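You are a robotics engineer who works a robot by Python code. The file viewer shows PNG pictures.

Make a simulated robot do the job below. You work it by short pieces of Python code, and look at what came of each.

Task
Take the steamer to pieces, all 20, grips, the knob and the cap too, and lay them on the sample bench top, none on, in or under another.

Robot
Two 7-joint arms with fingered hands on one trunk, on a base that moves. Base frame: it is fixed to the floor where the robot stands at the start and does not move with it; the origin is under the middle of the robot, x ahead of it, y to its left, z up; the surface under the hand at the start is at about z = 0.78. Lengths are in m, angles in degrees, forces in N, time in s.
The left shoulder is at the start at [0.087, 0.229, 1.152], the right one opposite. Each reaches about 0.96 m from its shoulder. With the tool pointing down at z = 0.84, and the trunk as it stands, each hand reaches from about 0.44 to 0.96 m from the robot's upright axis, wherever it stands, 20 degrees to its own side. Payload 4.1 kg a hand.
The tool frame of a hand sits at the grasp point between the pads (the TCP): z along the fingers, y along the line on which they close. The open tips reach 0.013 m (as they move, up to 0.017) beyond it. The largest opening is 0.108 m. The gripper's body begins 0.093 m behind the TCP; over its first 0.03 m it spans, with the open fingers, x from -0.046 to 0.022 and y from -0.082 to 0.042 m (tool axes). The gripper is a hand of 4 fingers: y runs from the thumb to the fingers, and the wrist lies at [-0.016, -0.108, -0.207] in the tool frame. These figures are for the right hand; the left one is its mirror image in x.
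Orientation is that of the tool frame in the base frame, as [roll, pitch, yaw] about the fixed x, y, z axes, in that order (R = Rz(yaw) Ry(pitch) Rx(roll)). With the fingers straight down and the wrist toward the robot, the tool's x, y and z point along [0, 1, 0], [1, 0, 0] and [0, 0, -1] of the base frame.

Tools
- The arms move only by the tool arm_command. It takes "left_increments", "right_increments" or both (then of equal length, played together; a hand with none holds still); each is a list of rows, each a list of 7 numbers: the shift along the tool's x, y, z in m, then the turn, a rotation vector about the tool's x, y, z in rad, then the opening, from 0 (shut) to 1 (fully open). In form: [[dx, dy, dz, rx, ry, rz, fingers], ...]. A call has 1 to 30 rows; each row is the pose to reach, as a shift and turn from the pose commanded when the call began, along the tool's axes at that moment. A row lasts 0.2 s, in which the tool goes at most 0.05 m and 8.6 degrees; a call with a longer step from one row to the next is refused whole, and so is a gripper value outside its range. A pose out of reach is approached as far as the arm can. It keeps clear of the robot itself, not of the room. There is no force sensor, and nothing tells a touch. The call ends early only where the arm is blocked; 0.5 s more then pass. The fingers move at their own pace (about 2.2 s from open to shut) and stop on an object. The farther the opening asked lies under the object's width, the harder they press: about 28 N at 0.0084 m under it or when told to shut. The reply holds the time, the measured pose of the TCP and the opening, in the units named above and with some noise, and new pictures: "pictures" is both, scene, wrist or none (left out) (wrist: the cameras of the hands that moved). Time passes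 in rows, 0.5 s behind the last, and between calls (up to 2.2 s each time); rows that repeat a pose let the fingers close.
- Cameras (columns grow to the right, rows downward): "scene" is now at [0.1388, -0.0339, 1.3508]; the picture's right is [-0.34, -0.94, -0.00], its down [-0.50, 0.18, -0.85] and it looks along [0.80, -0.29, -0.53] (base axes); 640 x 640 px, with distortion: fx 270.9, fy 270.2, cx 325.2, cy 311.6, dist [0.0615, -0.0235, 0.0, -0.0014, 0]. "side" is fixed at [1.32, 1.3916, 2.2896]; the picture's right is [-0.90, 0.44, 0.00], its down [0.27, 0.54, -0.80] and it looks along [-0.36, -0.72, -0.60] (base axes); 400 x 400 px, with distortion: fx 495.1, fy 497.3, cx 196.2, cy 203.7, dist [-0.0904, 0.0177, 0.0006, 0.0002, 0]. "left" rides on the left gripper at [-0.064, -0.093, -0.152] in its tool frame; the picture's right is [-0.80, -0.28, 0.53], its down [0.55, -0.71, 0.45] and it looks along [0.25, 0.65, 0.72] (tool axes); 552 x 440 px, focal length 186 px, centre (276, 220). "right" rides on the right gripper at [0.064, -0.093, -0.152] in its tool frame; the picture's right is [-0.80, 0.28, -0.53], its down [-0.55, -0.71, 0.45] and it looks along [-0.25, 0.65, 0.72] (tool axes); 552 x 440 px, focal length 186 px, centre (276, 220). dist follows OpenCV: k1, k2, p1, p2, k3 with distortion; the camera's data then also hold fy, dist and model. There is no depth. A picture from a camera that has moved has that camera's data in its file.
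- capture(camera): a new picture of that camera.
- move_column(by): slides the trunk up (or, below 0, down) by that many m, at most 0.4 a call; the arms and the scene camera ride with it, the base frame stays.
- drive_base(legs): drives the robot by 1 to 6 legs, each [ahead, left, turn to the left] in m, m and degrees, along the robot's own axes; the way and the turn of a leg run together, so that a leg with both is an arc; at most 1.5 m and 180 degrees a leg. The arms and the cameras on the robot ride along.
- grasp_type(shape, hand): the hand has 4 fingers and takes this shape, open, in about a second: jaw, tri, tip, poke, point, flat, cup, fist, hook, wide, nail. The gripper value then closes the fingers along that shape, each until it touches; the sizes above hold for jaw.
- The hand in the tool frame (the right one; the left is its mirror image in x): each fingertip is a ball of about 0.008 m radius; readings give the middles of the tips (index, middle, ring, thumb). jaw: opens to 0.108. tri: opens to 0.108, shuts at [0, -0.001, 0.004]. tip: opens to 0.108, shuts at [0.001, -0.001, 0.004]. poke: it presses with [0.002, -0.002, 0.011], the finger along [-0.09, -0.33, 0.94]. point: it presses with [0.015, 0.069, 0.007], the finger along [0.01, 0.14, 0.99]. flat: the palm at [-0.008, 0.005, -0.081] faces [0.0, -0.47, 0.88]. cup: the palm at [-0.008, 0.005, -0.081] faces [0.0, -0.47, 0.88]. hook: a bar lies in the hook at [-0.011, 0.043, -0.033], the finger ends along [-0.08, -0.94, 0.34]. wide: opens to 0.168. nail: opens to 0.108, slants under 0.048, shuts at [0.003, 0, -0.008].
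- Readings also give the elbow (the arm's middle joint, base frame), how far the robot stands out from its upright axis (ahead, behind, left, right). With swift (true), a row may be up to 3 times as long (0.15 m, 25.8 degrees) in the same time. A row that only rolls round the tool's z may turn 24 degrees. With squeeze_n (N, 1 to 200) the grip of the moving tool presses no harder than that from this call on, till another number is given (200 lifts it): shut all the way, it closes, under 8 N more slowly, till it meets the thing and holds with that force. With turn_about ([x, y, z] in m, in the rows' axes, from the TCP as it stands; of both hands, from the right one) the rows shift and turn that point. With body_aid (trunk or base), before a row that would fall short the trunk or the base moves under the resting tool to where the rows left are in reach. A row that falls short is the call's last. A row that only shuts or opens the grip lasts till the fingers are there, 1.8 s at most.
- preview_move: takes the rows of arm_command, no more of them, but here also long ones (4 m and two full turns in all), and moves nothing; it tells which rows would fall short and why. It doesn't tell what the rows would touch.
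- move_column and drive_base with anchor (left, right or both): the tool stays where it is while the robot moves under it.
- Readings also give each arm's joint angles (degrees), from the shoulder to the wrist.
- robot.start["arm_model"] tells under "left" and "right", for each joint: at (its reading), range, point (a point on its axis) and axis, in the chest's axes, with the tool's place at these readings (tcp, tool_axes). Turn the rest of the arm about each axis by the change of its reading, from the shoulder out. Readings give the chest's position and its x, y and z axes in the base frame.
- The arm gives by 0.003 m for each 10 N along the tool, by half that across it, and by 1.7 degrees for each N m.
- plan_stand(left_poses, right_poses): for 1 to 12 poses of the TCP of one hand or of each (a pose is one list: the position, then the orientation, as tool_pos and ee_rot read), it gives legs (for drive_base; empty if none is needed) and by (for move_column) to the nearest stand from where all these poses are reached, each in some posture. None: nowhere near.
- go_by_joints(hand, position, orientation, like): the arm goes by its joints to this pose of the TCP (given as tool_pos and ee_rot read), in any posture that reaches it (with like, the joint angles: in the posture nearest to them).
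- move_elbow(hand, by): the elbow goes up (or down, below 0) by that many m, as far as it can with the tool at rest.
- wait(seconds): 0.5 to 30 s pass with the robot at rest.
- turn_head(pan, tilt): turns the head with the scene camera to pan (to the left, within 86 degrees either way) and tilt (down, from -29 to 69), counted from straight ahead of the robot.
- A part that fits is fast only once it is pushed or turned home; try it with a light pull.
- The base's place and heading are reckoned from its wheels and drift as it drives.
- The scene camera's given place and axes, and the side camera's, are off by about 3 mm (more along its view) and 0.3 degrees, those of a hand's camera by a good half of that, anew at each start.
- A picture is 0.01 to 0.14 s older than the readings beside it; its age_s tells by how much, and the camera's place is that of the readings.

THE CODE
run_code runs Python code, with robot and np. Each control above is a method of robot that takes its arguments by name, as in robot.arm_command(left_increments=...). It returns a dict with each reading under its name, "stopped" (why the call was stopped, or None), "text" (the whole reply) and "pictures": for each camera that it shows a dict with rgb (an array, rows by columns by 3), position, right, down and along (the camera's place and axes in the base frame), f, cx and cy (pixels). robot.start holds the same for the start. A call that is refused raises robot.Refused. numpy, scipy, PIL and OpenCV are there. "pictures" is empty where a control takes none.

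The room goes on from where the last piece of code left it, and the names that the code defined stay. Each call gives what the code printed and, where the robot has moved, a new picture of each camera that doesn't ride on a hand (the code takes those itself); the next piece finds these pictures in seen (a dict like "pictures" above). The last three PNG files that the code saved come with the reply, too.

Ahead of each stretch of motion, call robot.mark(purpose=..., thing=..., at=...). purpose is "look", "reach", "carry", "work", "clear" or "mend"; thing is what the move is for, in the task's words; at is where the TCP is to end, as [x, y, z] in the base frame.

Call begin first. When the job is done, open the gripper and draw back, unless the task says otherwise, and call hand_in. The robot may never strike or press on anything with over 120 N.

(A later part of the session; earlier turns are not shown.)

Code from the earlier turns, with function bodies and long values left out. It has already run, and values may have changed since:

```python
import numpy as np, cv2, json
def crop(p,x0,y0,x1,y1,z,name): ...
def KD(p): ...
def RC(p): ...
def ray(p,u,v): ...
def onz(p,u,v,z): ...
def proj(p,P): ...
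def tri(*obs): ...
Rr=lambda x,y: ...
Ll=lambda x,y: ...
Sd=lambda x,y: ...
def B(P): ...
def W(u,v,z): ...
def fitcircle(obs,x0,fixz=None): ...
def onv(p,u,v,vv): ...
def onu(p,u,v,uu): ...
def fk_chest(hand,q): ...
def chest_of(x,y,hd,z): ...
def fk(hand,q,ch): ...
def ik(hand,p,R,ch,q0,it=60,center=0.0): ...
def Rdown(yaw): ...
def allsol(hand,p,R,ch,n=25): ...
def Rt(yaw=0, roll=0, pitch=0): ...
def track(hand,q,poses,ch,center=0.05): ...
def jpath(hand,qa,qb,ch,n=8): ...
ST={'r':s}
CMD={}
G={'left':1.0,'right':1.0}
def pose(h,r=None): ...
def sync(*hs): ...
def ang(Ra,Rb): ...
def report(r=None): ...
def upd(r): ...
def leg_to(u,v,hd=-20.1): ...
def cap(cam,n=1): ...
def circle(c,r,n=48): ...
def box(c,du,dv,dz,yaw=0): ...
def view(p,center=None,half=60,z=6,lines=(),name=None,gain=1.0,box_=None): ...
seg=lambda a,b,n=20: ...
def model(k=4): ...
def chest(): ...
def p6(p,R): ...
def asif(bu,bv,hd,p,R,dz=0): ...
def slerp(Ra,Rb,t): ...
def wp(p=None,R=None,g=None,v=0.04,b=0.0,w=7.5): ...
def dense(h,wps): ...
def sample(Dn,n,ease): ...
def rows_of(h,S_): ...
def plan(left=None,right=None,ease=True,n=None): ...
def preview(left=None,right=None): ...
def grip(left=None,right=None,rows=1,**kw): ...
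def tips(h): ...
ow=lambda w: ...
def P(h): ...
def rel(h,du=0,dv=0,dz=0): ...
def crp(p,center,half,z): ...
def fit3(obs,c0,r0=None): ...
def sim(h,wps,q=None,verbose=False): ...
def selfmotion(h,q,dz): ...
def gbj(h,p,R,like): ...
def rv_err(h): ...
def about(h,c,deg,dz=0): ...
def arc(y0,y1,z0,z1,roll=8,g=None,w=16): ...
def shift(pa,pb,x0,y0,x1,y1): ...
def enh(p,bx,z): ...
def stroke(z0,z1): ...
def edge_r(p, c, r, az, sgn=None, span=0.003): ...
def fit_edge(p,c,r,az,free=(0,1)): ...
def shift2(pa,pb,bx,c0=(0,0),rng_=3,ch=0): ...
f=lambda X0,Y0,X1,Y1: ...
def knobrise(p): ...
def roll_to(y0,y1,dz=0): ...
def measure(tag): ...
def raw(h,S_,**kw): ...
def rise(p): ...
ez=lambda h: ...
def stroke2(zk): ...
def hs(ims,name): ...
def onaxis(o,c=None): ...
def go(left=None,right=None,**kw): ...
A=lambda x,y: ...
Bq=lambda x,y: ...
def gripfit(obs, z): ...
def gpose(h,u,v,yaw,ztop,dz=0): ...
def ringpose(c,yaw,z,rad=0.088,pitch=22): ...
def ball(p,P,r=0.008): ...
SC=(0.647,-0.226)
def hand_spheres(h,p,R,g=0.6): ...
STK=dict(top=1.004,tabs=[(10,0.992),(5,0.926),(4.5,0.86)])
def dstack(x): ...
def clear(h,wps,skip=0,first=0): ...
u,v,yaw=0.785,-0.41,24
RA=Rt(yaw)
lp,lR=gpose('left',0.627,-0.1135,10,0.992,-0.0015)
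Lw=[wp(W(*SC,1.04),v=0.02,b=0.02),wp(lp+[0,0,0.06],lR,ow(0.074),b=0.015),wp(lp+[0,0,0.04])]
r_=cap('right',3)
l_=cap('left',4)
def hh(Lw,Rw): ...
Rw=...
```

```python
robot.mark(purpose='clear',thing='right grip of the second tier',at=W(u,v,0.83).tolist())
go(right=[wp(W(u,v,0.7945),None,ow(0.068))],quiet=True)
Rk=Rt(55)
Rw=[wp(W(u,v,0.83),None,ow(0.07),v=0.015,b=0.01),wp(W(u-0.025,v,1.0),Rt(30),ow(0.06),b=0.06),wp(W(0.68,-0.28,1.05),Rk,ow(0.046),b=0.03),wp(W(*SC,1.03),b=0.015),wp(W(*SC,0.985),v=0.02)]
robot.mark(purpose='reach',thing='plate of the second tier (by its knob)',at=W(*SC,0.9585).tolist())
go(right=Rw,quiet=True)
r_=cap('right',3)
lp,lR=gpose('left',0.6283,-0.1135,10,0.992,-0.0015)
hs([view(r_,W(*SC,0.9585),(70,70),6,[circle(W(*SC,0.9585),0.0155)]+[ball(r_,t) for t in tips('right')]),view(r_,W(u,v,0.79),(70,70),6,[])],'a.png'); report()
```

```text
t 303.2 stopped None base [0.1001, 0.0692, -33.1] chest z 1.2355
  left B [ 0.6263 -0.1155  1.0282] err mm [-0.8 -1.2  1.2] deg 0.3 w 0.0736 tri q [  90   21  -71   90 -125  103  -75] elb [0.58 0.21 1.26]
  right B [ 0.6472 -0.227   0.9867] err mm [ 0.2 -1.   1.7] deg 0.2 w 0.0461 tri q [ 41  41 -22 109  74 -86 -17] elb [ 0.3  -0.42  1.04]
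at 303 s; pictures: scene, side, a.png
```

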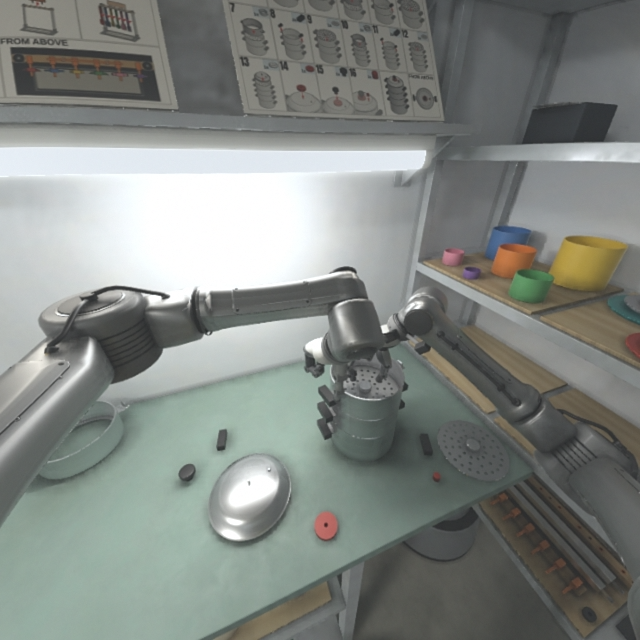

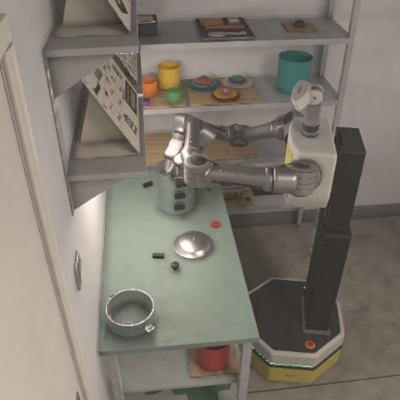

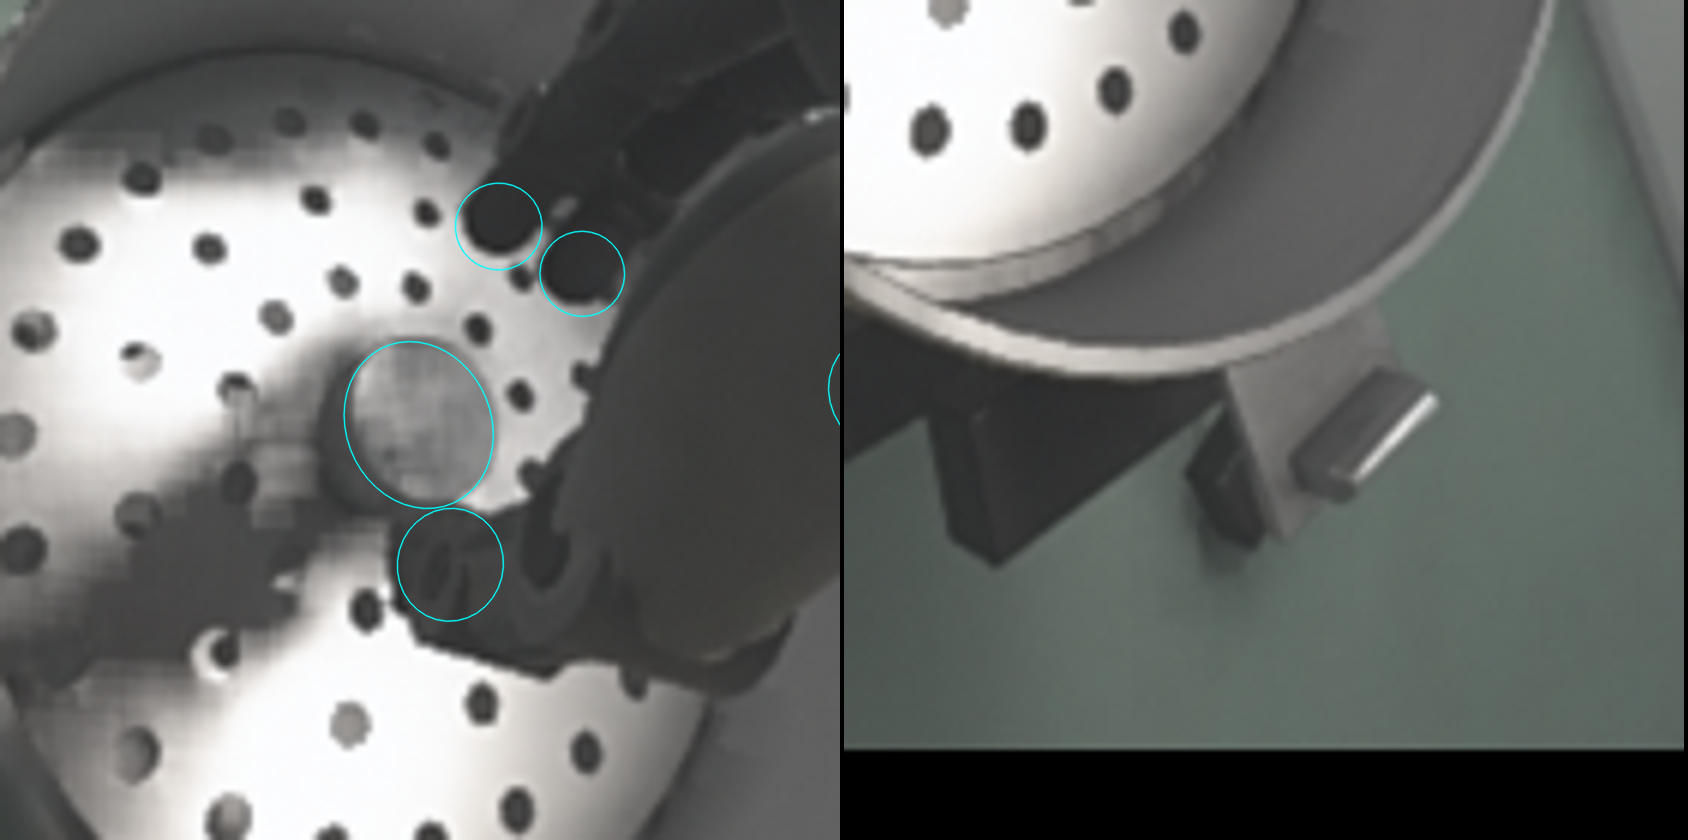

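```python
go(left=[wp(lp+[0,0,0.01],lR,v=0.012),wp(lp,v=0.004)],right=[wp(W(*SC,0.966),v=0.012),wp(W(*SC,0.9585),v=0.004)])
grip(right=0.0,squeeze_n=16)
print(np.round(ST['r']['right_fingertips'],4))
l_=cap('left',3); r_=cap('right',3)
hs([view(r_,P('right'),(70,70),6,[]),view(l_,P('left'),(60,60),7,box(W(0.6283,-0.1135,0.992),0.0505,0.019,0.0135,10)+[ball(l_,t) for t in tips('left')],gain=1.3)],'a.png')
```

```text
t 305.1 stopped None base [0.1001, 0.0692, -33.1] chest z 1.2394
  left B [ 0.6267 -0.1155  0.9882] err mm [-1.8 -1.2  1.2] deg 0.3 w 0.0736 tri q [  89   20  -76   89 -126   98  -72] elb [0.58 0.2  1.25]
  right B [ 0.6471 -0.2261  0.9592] err mm [ 0.1 -0.1  0.7] deg 0.2 w 0.0463 tri q [ 38  40 -23 108  72 -84 -19] elb [ 0.29 -0.41  1.04]
t 306.6 stopped None base [0.1001, 0.0692, -33.1] chest z 1.2394
  left B [ 0.6267 -0.1154  0.9883] err mm [-1.7 -1.2  1.3] deg 0.3 w 0.0736 tri q [  89   20  -76   89 -126   98  -72] elb [0.58 0.2  1.25]
  right B [ 0.6475 -0.2258  0.9591] err mm [0.5 0.2 0.6] deg 0.2 w 0.0234 tri q [ 39  40 -23 108  72 -84 -19] elb [ 0.29 -0.42  1.03]
[[ 0.0095  0.0179  0.004 ]
 [-0.0092  0.0183  0.0046]
 [-0.0272 -0.0073 -0.061 ]
 [-0.001  -0.0234  0.0031]]
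at 307 s; pictures: scene, side, a.png
```

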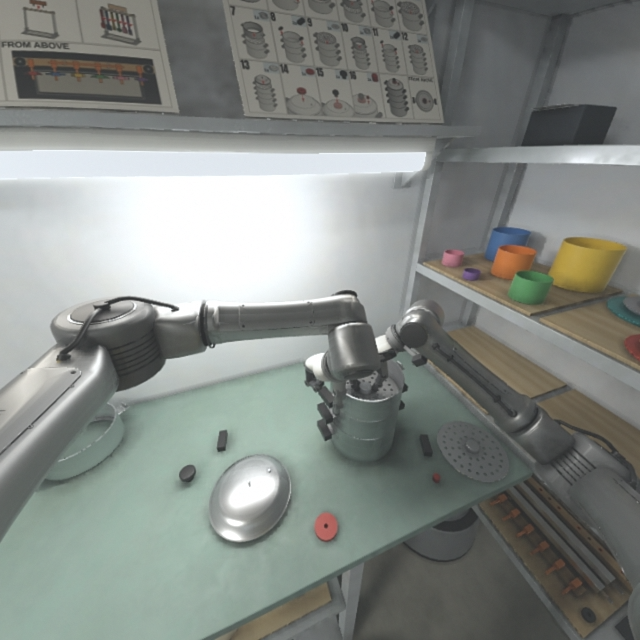

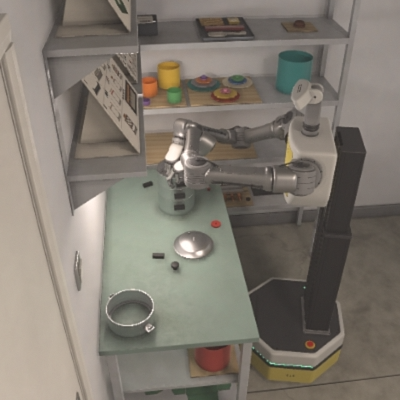

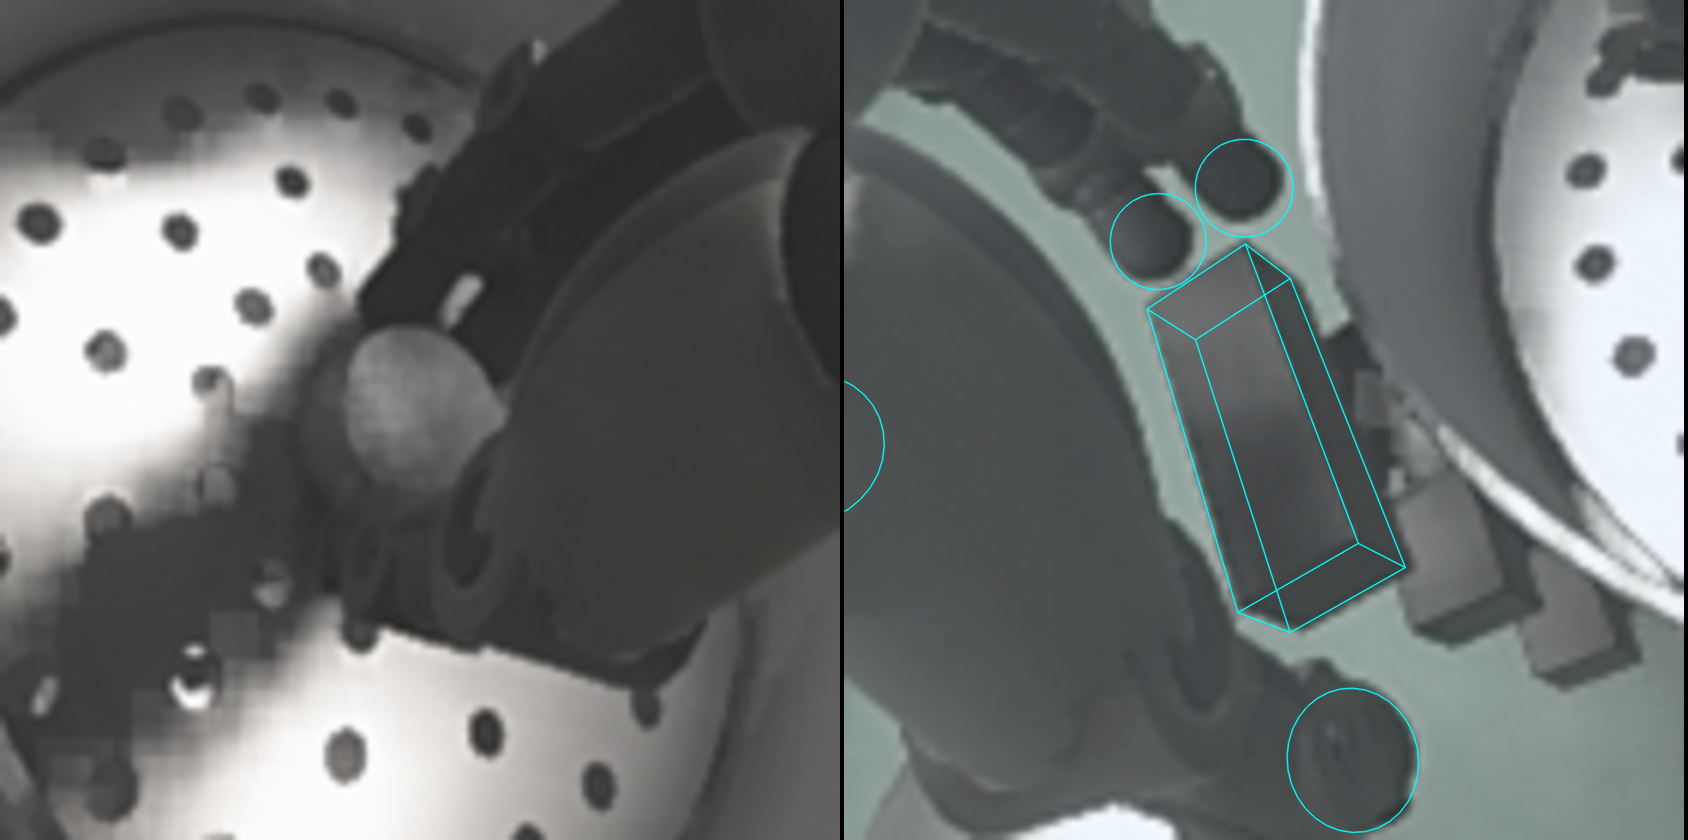

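```python
lp=lp+W(0.001,0.001,0)
robot.mark(purpose='work',thing='left grip of the second tier',at=(lp+[0,0,0.025]).tolist())
go(left=[wp(lp,None,ow(0.066))],right=[wp(W(*SC,0.9535),v=0.003)],quiet=True)
grip(left=0.0,squeeze_n=16)
ft=np.array(ST['r']['left_fingertips']); print(ft.round(4))
if ft[0,1]>0.024 and ft[1,1]>0.024 and ft[3,1]<-0.024:
    go(left=[wp(lp+[0,0,0.008],v=0.003),wp(lp+[0,0,0.025],v=0.006)])
    print(np.round(ST['r']['left_fingertips'],4))
r_=cap('right',3); l_=cap('left',3)
hs([view(r_,P('left'),(70,70),6,[],gain=1.3),view(l_,P('left'),(70,70),6,[],gain=1.3)],'a.png')
```

```text
t 308.8 stopped None base [0.1001, 0.0692, -33.1] chest z 1.2399
  left B [ 0.6286 -0.1129  0.9894] err mm [-0.9  0.4  2.4] deg 0.3 w 0.047 tri q [  89   20  -76   89 -126   98  -73] elb [0.58 0.21 1.25]
  right B [ 0.648  -0.2252  0.9587] err mm [1.  0.8 5.2] deg 0.5 w 0.0233 tri q [ 38  40 -23 108  72 -84 -19] elb [ 0.29 -0.41  1.04]
[[-0.0092  0.0314  0.0047]
 [ 0.0085  0.0316  0.0041]
 [ 0.0268 -0.0068 -0.0623]
 [ 0.003  -0.032   0.0034]]
t 310.8 stopped None base [0.1, 0.0692, -33.1] chest z 1.2399
  left B [ 0.6277 -0.1152  1.0124] err mm [-1.7 -1.9  0.4] deg 0.3 w 0.0427 tri q [  91   21  -75   89 -124   99  -73] elb [0.58 0.21 1.27]
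  right B [ 0.6474 -0.2279  0.9589] err mm [ 0.4 -1.9  5.4] deg 0.4 w 0.0218 tri q [ 38  40 -23 108  72 -84 -19] elb [ 0.29 -0.41  1.04]
[[-0.0102  0.0283  0.0036]
 [ 0.0086  0.0305  0.0035]
 [ 0.0273 -0.0041 -0.0714]
 [ 0.0019 -0.0296  0.0033]]
at 311 s; pictures: scene, side, a.png
```

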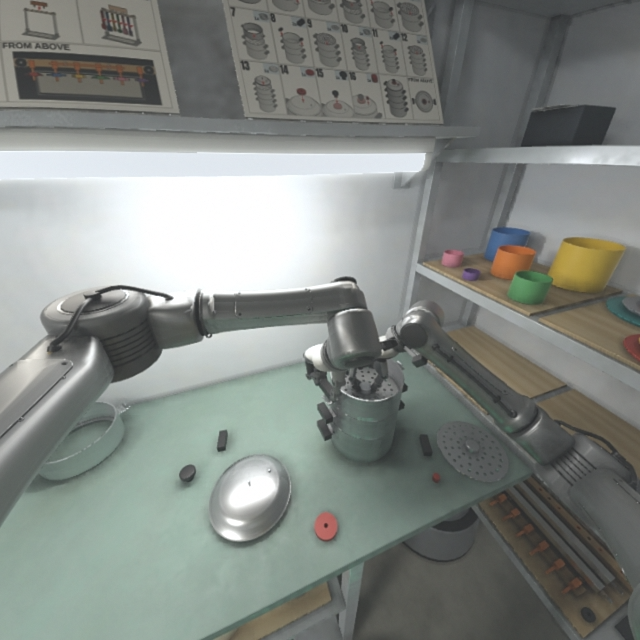

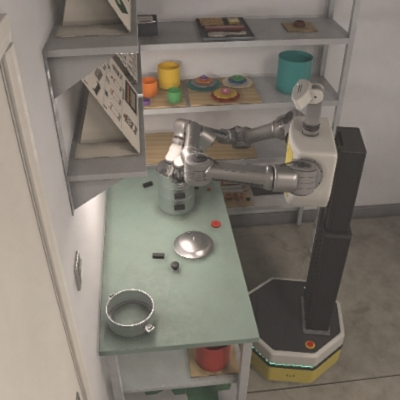

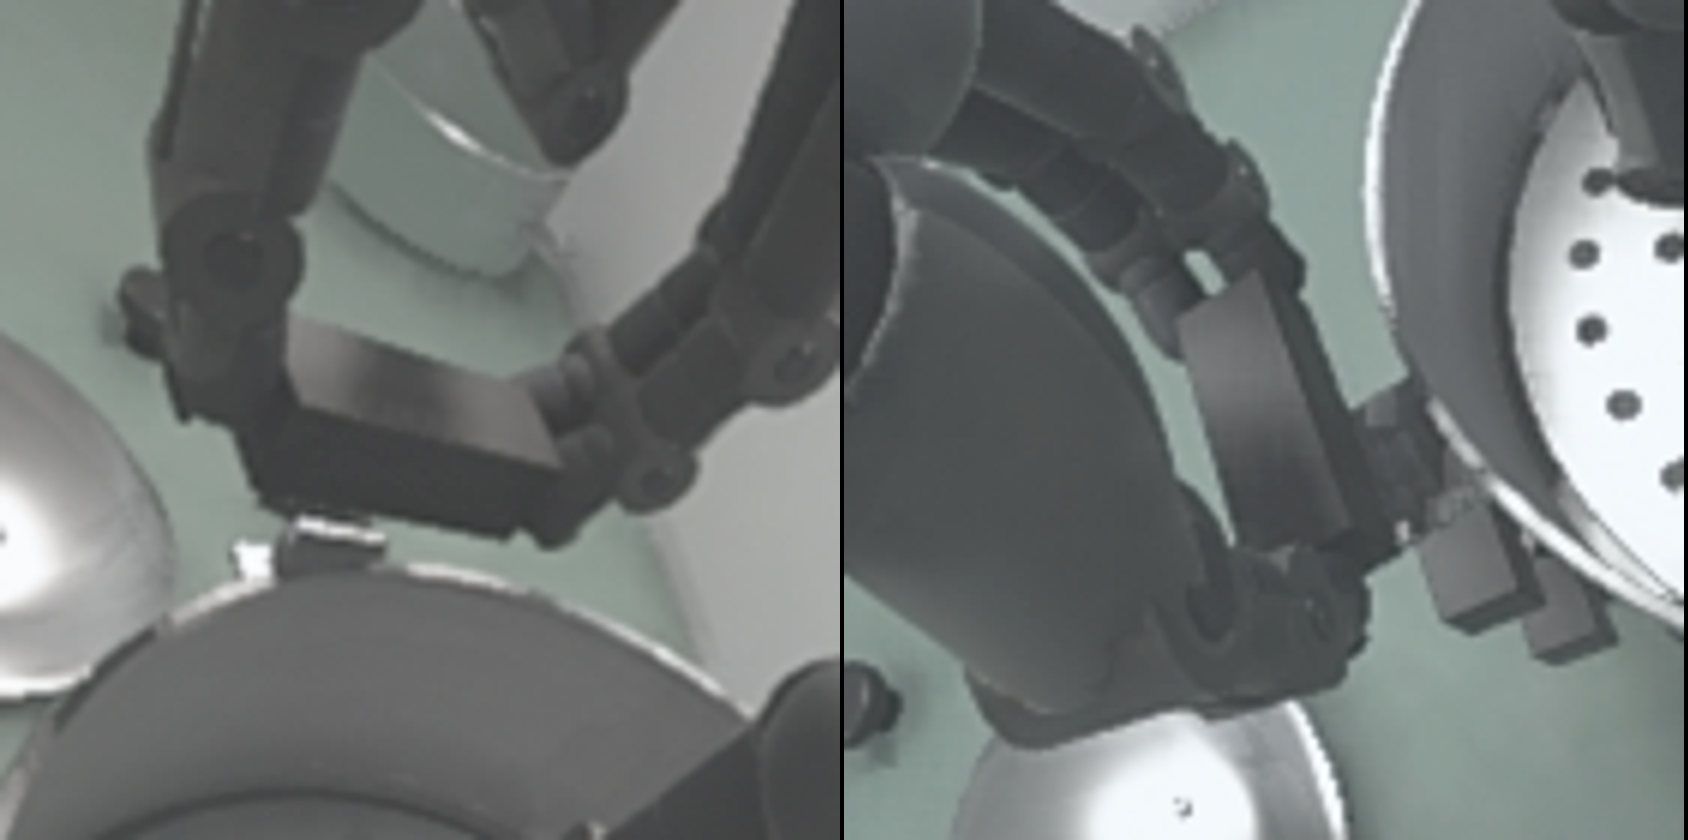

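```python
lu,lv=0.757,0.10
robot.mark(purpose='carry',thing='left grip of the second tier',at=W(lu,lv,0.795).tolist())
go(left=[wp(rel('left',0.015,0.05,0.006),v=0.02)],squeeze_n=10,quiet=True)
Lw=[wp(W(lu-0.015,lv-0.02,0.93),Rt(0),v=0.03,b=0.06),wp(W(lu,lv,0.825),v=0.025,b=0.01),wp(W(lu,lv,0.808),v=0.008)]
Rw=[wp(W(*SC,0.966),v=0.005),wp(W(*SC,1.046),v=0.012)]
print(hh(Lw,Rw),sim('left',Lw))
go(Lw,Rw)
print(np.round(ST['r']['left_fingertips'],4),np.round(ST['r']['right_fingertips'],4))
r_=cap('right',3); l_=cap('left',3)
hs([view(r_,P('right'),(130,110),4,[circle(W(*SC,1.046-0.0135),0.085)]),view(l_,P('left'),(70,70),6,box(W(lu,lv,0.7935),0.0505,0.019,0.0135,0)[1:2],gain=1.3)],'a.png')
```

```text
(np.float64(0.105), 0, 14, 14) (array([  68.3345,   43.7584,  -84.4572,   87.7421, -140.2484,   63.5926,  -91.6089]), np.float64(9.627221667280934e-05), array([ 0.269, -0.054]), array([0.58, 0.4 , 1.17]))
t 316.2 stopped None base [0.1001, 0.0692, -33.1] chest z 1.2387
  left B [0.7578 0.0984 0.8078] err mm [ 0.8 -1.6 -0.2] deg 0.2 w 0.0426 tri q [  69   44  -85   89 -140   64  -91] elb [0.57 0.4  1.18]
  right B [ 0.6473 -0.2252  1.0483] err mm [0.3 0.8 2.3] deg 0.3 w 0.0207 tri q [ 46  43 -20 110  78 -90 -13] elb [ 0.32 -0.43  1.08]
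[[-0.0104  0.0291  0.0055]
 [ 0.01    0.03    0.0045]
 [ 0.0273 -0.0041 -0.0714]
 [ 0.0033 -0.0305  0.0024]] [[ 0.0101  0.0156  0.0047]
 [-0.0099  0.0166  0.0046]
 [-0.0267 -0.0049 -0.0716]
 [-0.0007 -0.0203  0.0032]]
at 316 s; pictures: scene, side, a.png
```

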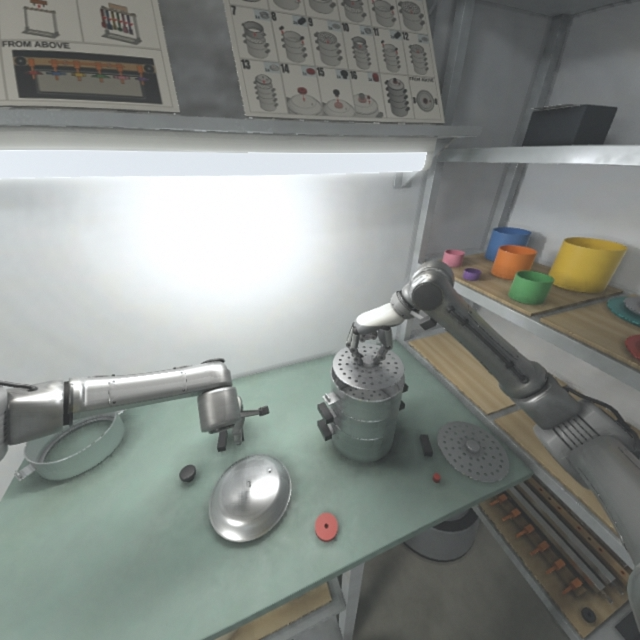

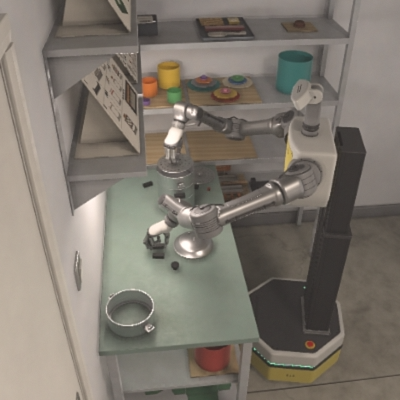

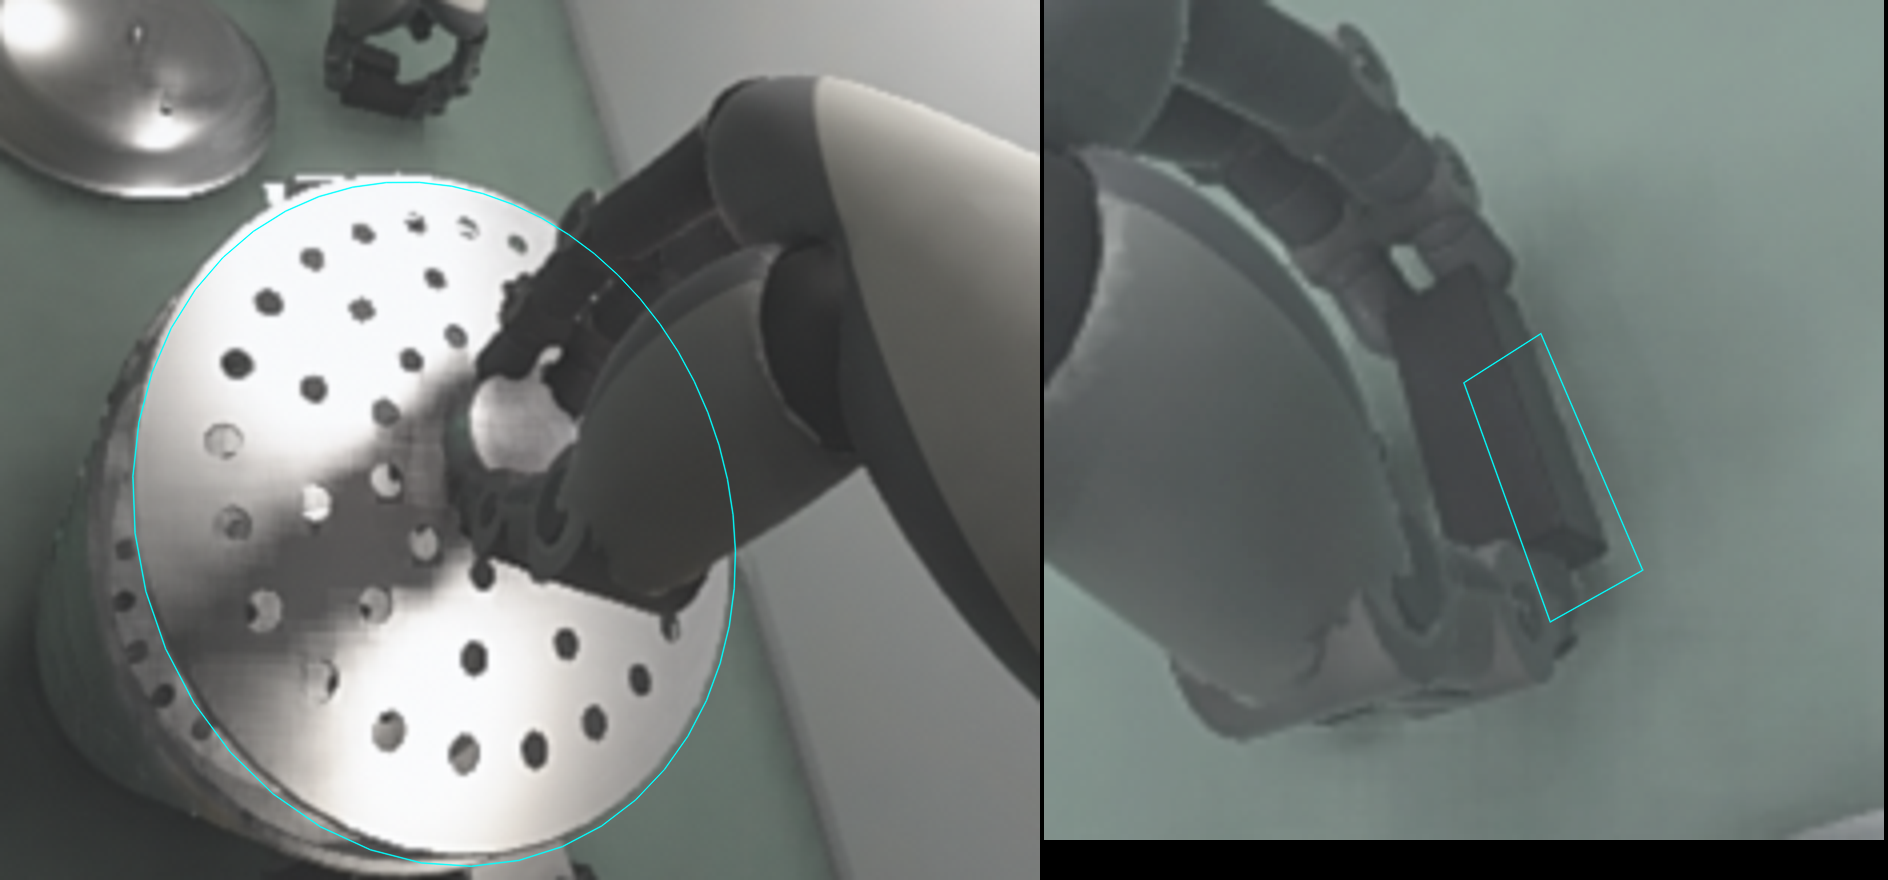

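```python
pu,pv=0.684,-0.484
Rw=[wp(W(0.665,-0.34,1.048),Rt(22),v=0.028,b=0.04),wp(W(0.682,-0.478,1.035),Rt(-8),v=0.028,b=0.03),wp(W(pu,pv,0.84),v=0.03,b=0.01),wp(W(pu,pv,0.815),v=0.012)]
print(sim('right',Rw),clear('right',Rw))
go(left=[wp(W(lu,lv,0.7935),v=0.004)])
robot.mark(purpose='carry',thing='plate of the second tier',at=W(pu,pv,0.797).tolist())
go(right=Rw)
r_=cap('right',3); l_=cap('left',3)
hs([view(r_,P('right'),(170,150),3,[circle(W(pu,pv,0.815-0.0135),0.085),circle(W(pu,pv,0.783),0.085),circle(W(0.5,-0.481,0.783),0.085)],gain=1.3),view(l_,P('left'),(70,70),6,box(W(lu,lv,0.7935),0.0505,0.019,0.0135,0)[1:2],gain=1.3)],'a.png')
```

```text
(array([ 28.8092,  40.5775, -19.7026,  79.4424,  39.0681, -59.7631,  12.7923]), np.float64(0.00019701249683079373), array([-0.461, -0.485]), array([ 0.24, -0.42,  1.  ])) ((np.float64(0.03), 3, 2), 19)
t 317.7 stopped None base [0.1001, 0.0692, -33.1] chest z 1.2387
  left B [0.7561 0.0979 0.7934] err mm [-0.9 -2.1 -0.1] deg 0.2 w 0.0428 tri q [  68   43  -86   87 -141   62  -90] elb [0.58 0.4  1.16]
  right B [ 0.6471 -0.2251  1.0484] err mm [0.1 0.9 2.4] deg 0.3 w 0.0211 tri q [ 46  43 -20 110  78 -90 -13] elb [ 0.32 -0.43  1.08]
t 321.8 stopped None base [0.1001, 0.0692, -33.1] chest z 1.2367
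  left B [0.7562 0.0974 0.7932] err mm [-0.8 -2.6 -0.3] deg 0.2 w 0.0434 tri q [  68   44  -86   88 -141   63  -90] elb [0.58 0.4  1.17]
  right B [ 0.6856 -0.4848  0.8166] err mm [ 1.6 -0.8  1.6] deg 0.4 w 0.0216 tri q [ 29  41 -20  81  39 -61  13] elb [ 0.24 -0.42  1.  ]
at 322 s; pictures: scene, side, a.png
```

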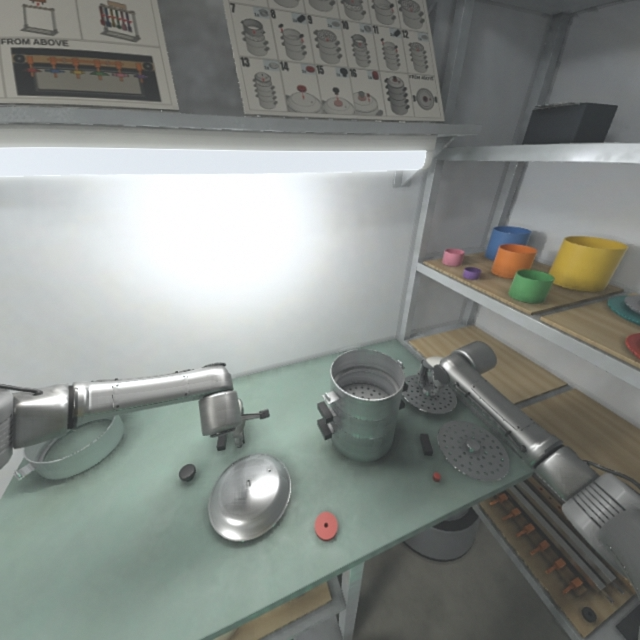

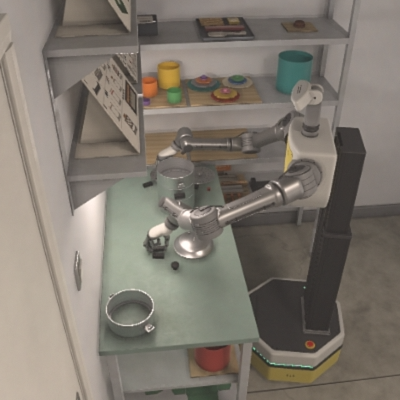

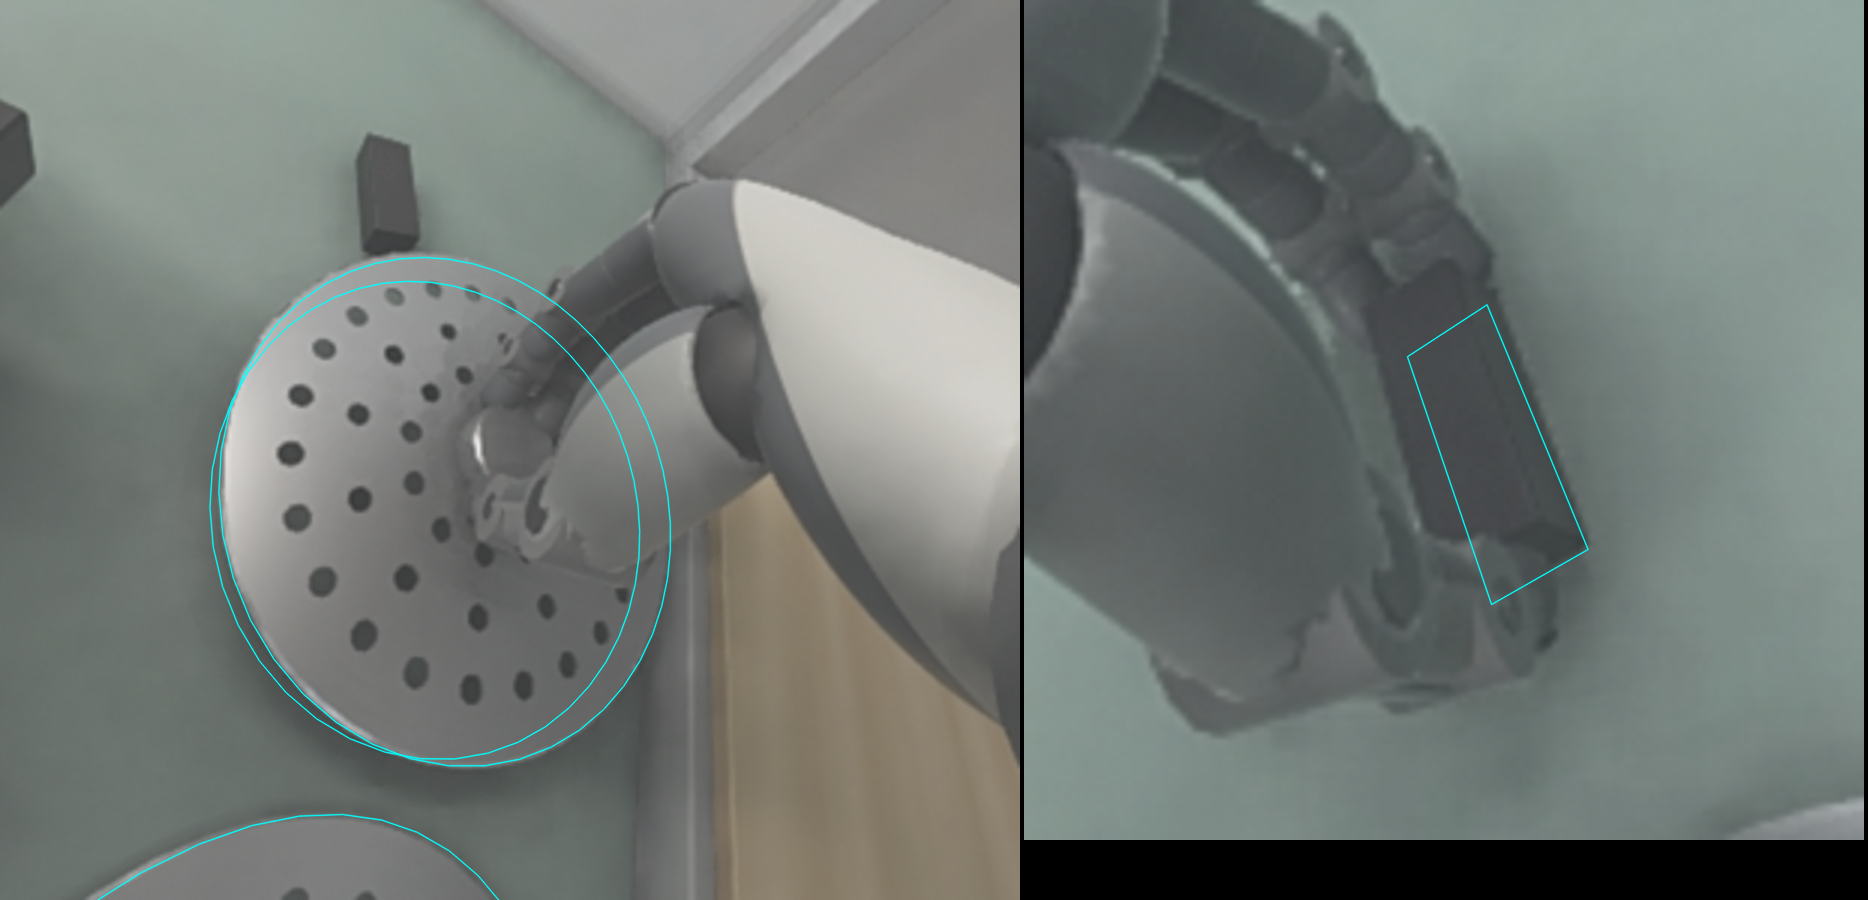

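```python
pu,pv=0.683,-0.481
go(left=[wp(W(lu,lv,0.7915),v=0.002)],right=[wp(W(pu,pv,0.803),v=0.006),wp(W(pu,pv,0.796),v=0.003)])
r_=cap('right',3)
hs([view(r_,P('right'),(170,150),3,[circle(W(pu,pv,0.783),0.085)],gain=1.3)],'a.png')
```

```text
t 323.4 stopped None base [0.1, 0.0692, -33.1] chest z 1.2368
  left B [0.7563 0.0974 0.7929] err mm [-0.7 -2.6  1.4] deg 0.2 w 0.0436 tri q [  68   44  -86   88 -141   62  -91] elb [0.58 0.4  1.17]
  right B [ 0.6849 -0.4833  0.7978] err mm [ 1.9 -2.3  1.8] deg 0.4 w 0.0206 tri q [ 28  40 -20  79  38 -59  13] elb [ 0.24 -0.41  0.99]
at 323 s; pictures: scene, side, a.png
```

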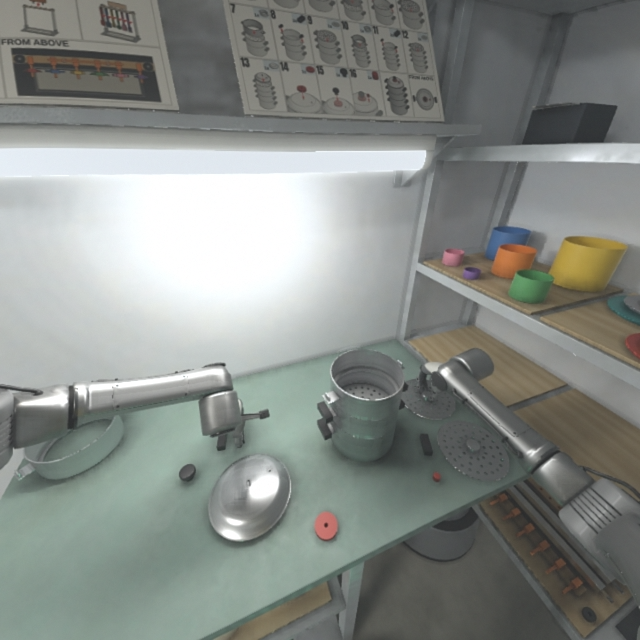

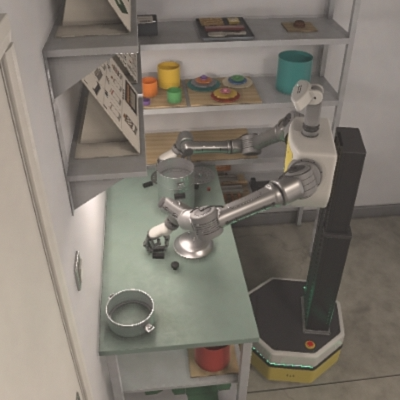

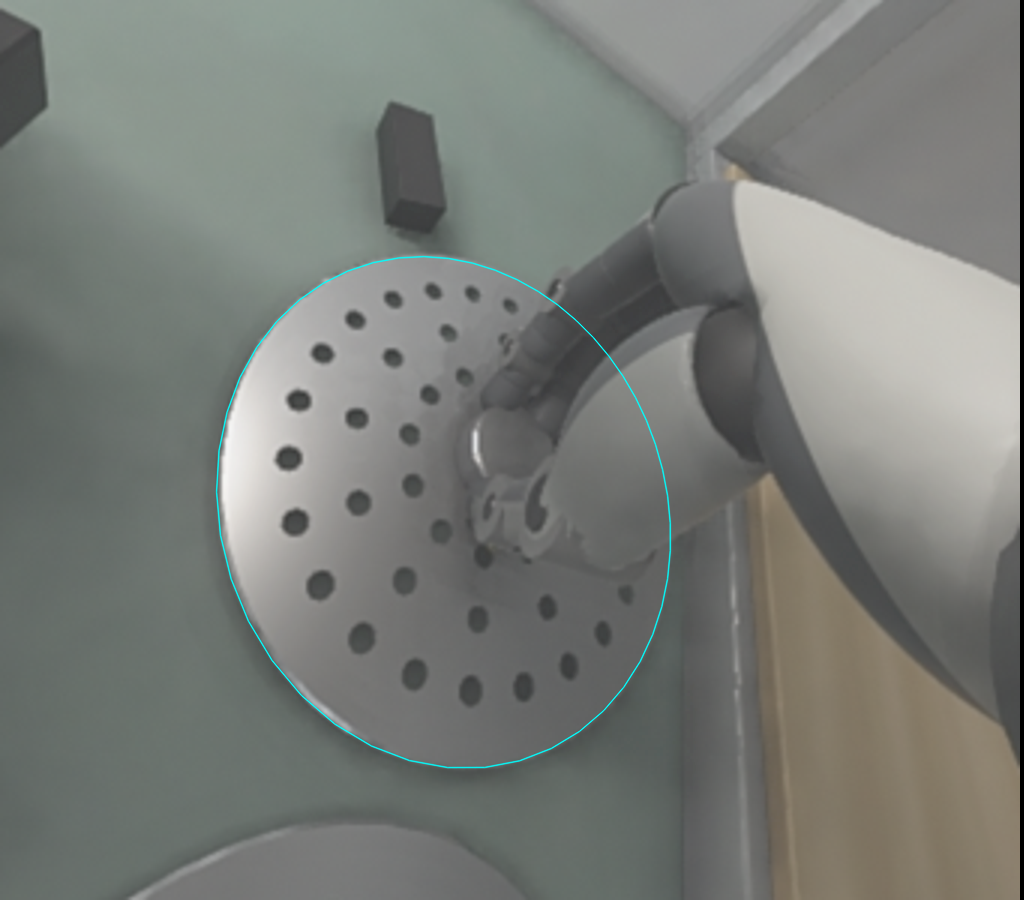

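```python
robot.mark(purpose='clear',thing='plate and left grip of the second tier',at=W(pu,pv,0.83).tolist())
go(left=[wp(W(lu,lv,0.7925),None,ow(0.068))],right=[wp(W(pu,pv,0.7965),None,ow(0.048))],quiet=True)
pp,RR=ringpose((0.647,-0.227),-35,0.974,rad=0.089)
Lw=[wp(W(lu,lv,0.83),v=0.015,b=0.01),wp(W(0.64,-0.02,1.03),RR,ow(0.04),b=0.08),wp(pp+[0,0,0.07],b=0.01),wp(pp+[0,0,0.05])]
Rw=[wp(W(pu,pv,0.83),v=0.006,b=0.01),wp(W(0.665,-0.44,0.93),Rt(0),ow(0.074),v=0.02)]
print(sim('left',Lw),clear('left',Lw),clear('right',Rw))
robot.mark(purpose='reach',thing='second ring',at=pp.tolist())
go(Lw,Rw)
l_=cap('left',3); r_=cap('right',3)
Ls=[circle(W(0.647,-0.227,1.004),0.089)]
hs([view(l_,W(*SC,0.98),(170,150),3,Ls,gain=1.2),view(r_,W(0.657,-0.34,0.9),(100,150),3,box(W(0.658,-0.34,0.926),0.0505,0.019,0.0135,5)+box(W(0.657,-0.339,0.86),0.0505,0.019,0.0135,4.5),gain=1.3)],'a.png')
```

```text
(array([  89.6313,   22.8352,  -78.2308,  110.5835, -150.0993,   81.2894,  -88.9443]), np.float64(4.081844066155312e-05), array([ 0.224, -0.061]), array([0.59, 0.22, 1.26])) ((np.float64(0.014), 14, 2), 15) ((np.float64(0.048), 4, 14), 12)
t 331.3 stopped None base [0.1, 0.0692, -33.1] chest z 1.2369
  left B [ 0.5736 -0.1764  1.0255] err mm [-0.5 -0.5  1.5] deg 0.3 w 0.0411 tri q [  90   24  -78  112 -150   82  -88] elb [0.59 0.23 1.27]
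  right B [ 0.6659 -0.4407  0.9305] err mm [ 0.9 -0.7  0.5] deg 0.2 w 0.0758 tri q [ 30  47 -17  99  46 -74  15] elb [ 0.23 -0.45  1.03]
at 331 s; pictures: scene, side, a.png
```

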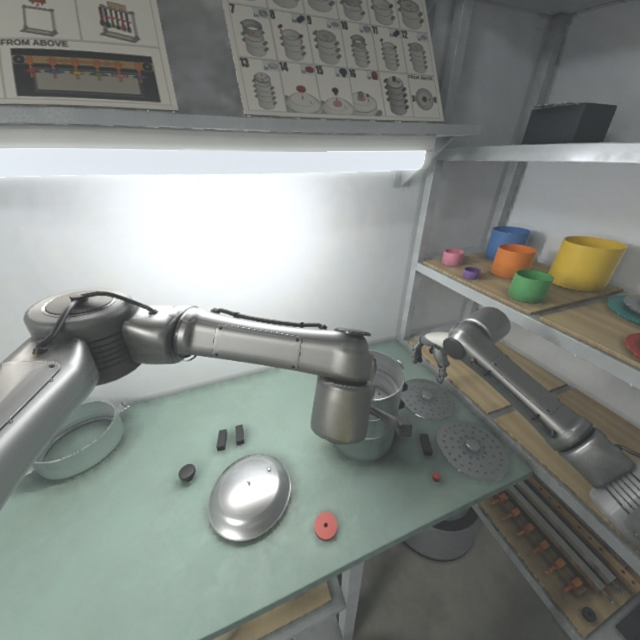

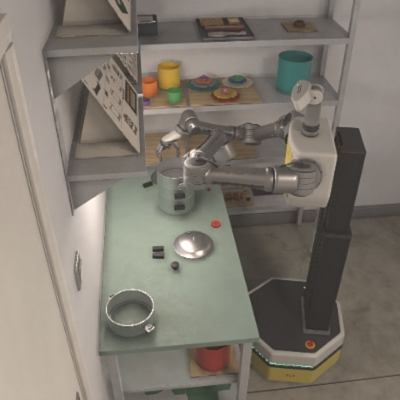

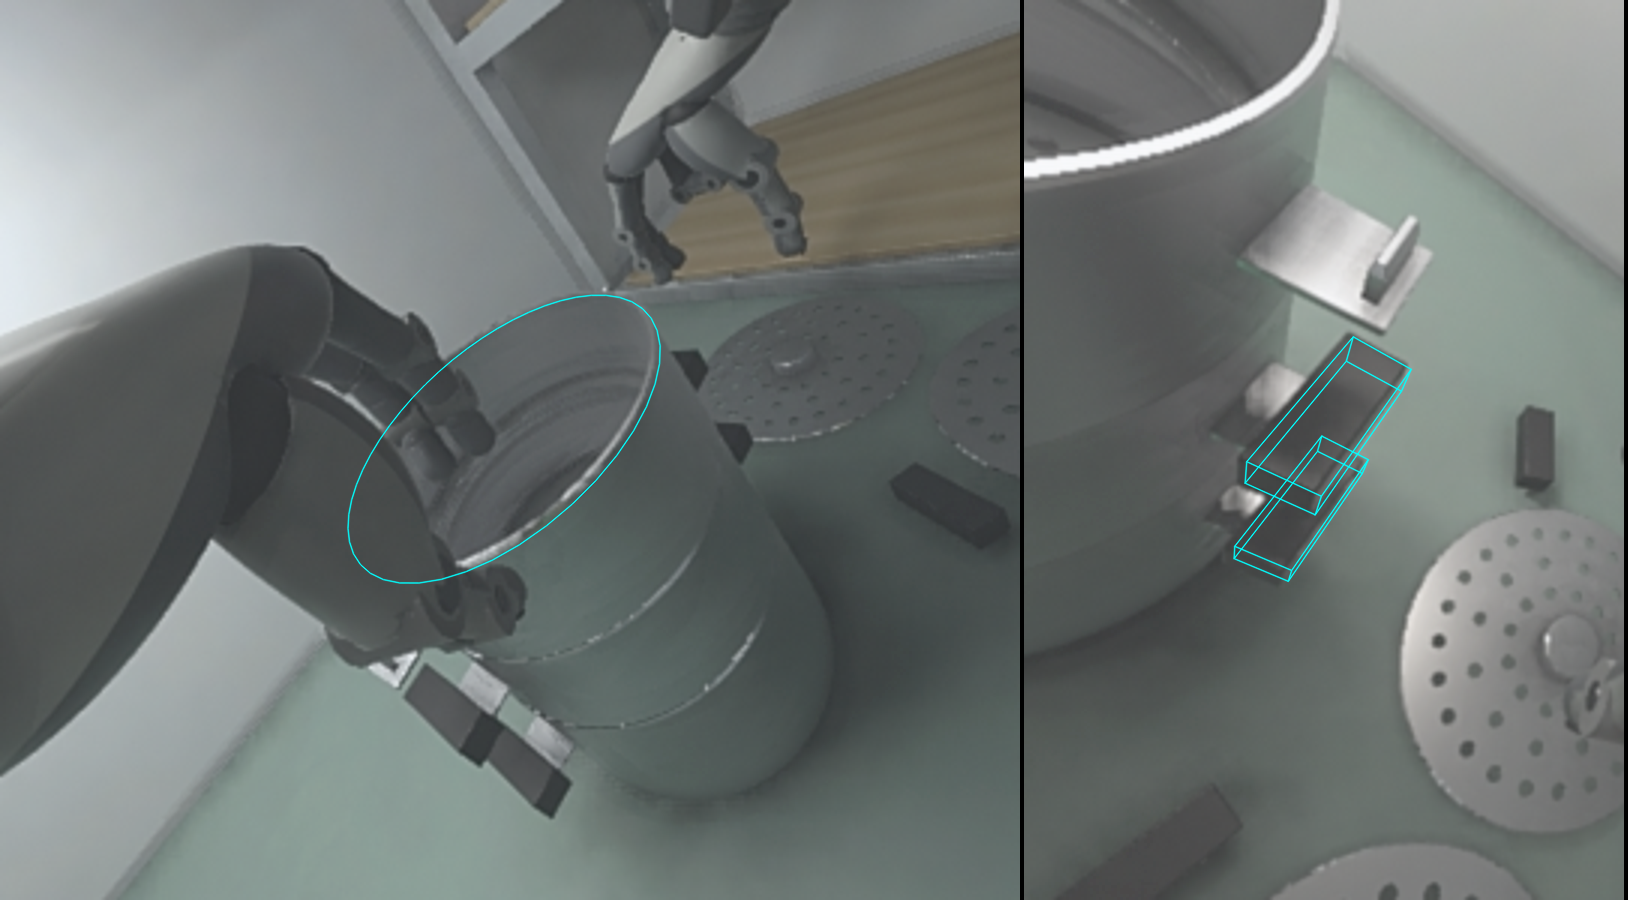

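```python
go(left=[wp(pp+[0,0,0.02],v=0.02),wp(pp,None,ow(0.03),v=0.012)],quiet=True)
grip(left=0.0,squeeze_n=16)
ft=np.array(ST['r']['left_fingertips']); print(ft.round(4)); print([ (round(np.linalg.norm(B(t)[:2]-SC),4),round(t[2],4)) for t in tips('left')])
pl,Rl=ringpose((0.885,0.262),-10,0.8235,rad=0.089,pitch=25)
robot.mark(purpose='carry',thing='second ring',at=pl.tolist())
go(left=[wp(pp+[0,0,0.009],v=0.003),wp(pp+[0,0,0.035],v=0.007)])
l_=cap('left',3); r_=cap('right',3)
Ls=[circle(W(*SC,1.039),0.089),circle(W(*SC,0.973),0.089),circle(W(*SC,0.938),0.089)]
hs([view(l_,W(*SC,0.98),(190,170),3,Ls,gain=1.2),view(r_,W(*SC,0.98),(150,150),3,Ls)],'a.png')
```

```text
t 334.6 stopped None base [0.1001, 0.0692, -33.1] chest z 1.2365
  left B [ 0.5743 -0.1768  0.9752] err mm [ 0.2 -0.8  1.2] deg 0.2 w 0.0007 tri q [  85   22  -81  110 -156   81  -87] elb [0.59 0.22 1.23]
  right B [ 0.666  -0.4408  0.9302] err mm [ 1.  -0.8  0.2] deg 0.2 w 0.0758 tri q [ 30  47 -16  99  46 -75  15] elb [ 0.23 -0.45  1.03]
[[-0.0088  0.0056  0.005 ]
 [ 0.0103  0.0063  0.0038]
 [ 0.0266 -0.0067 -0.0652]
 [-0.0011 -0.0091  0.0026]]
[(np.float64(0.0813), np.float64(0.9727)), (np.float64(0.081), np.float64(0.974)), (np.float64(0.1209), np.float64(1.0332)), (np.float64(0.0953), np.float64(0.9694))]
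t 336.7 stopped None base [0.1, 0.0692, -33.1] chest z 1.2365
  left B [ 0.5726 -0.1768  1.0094] err mm [-1.5 -0.8  0.4] deg 0.2 w 0.0 tri q [  88   23  -79  112 -152   82  -88] elb [0.59 0.22 1.26]
  right B [ 0.666  -0.4409  0.9302] err mm [ 1.  -0.9  0.2] deg 0.2 w 0.0758 tri q [ 30  47 -16  99  46 -75  15] elb [ 0.23 -0.45  1.03]
at 337 s; pictures: scene, side, a.png
```

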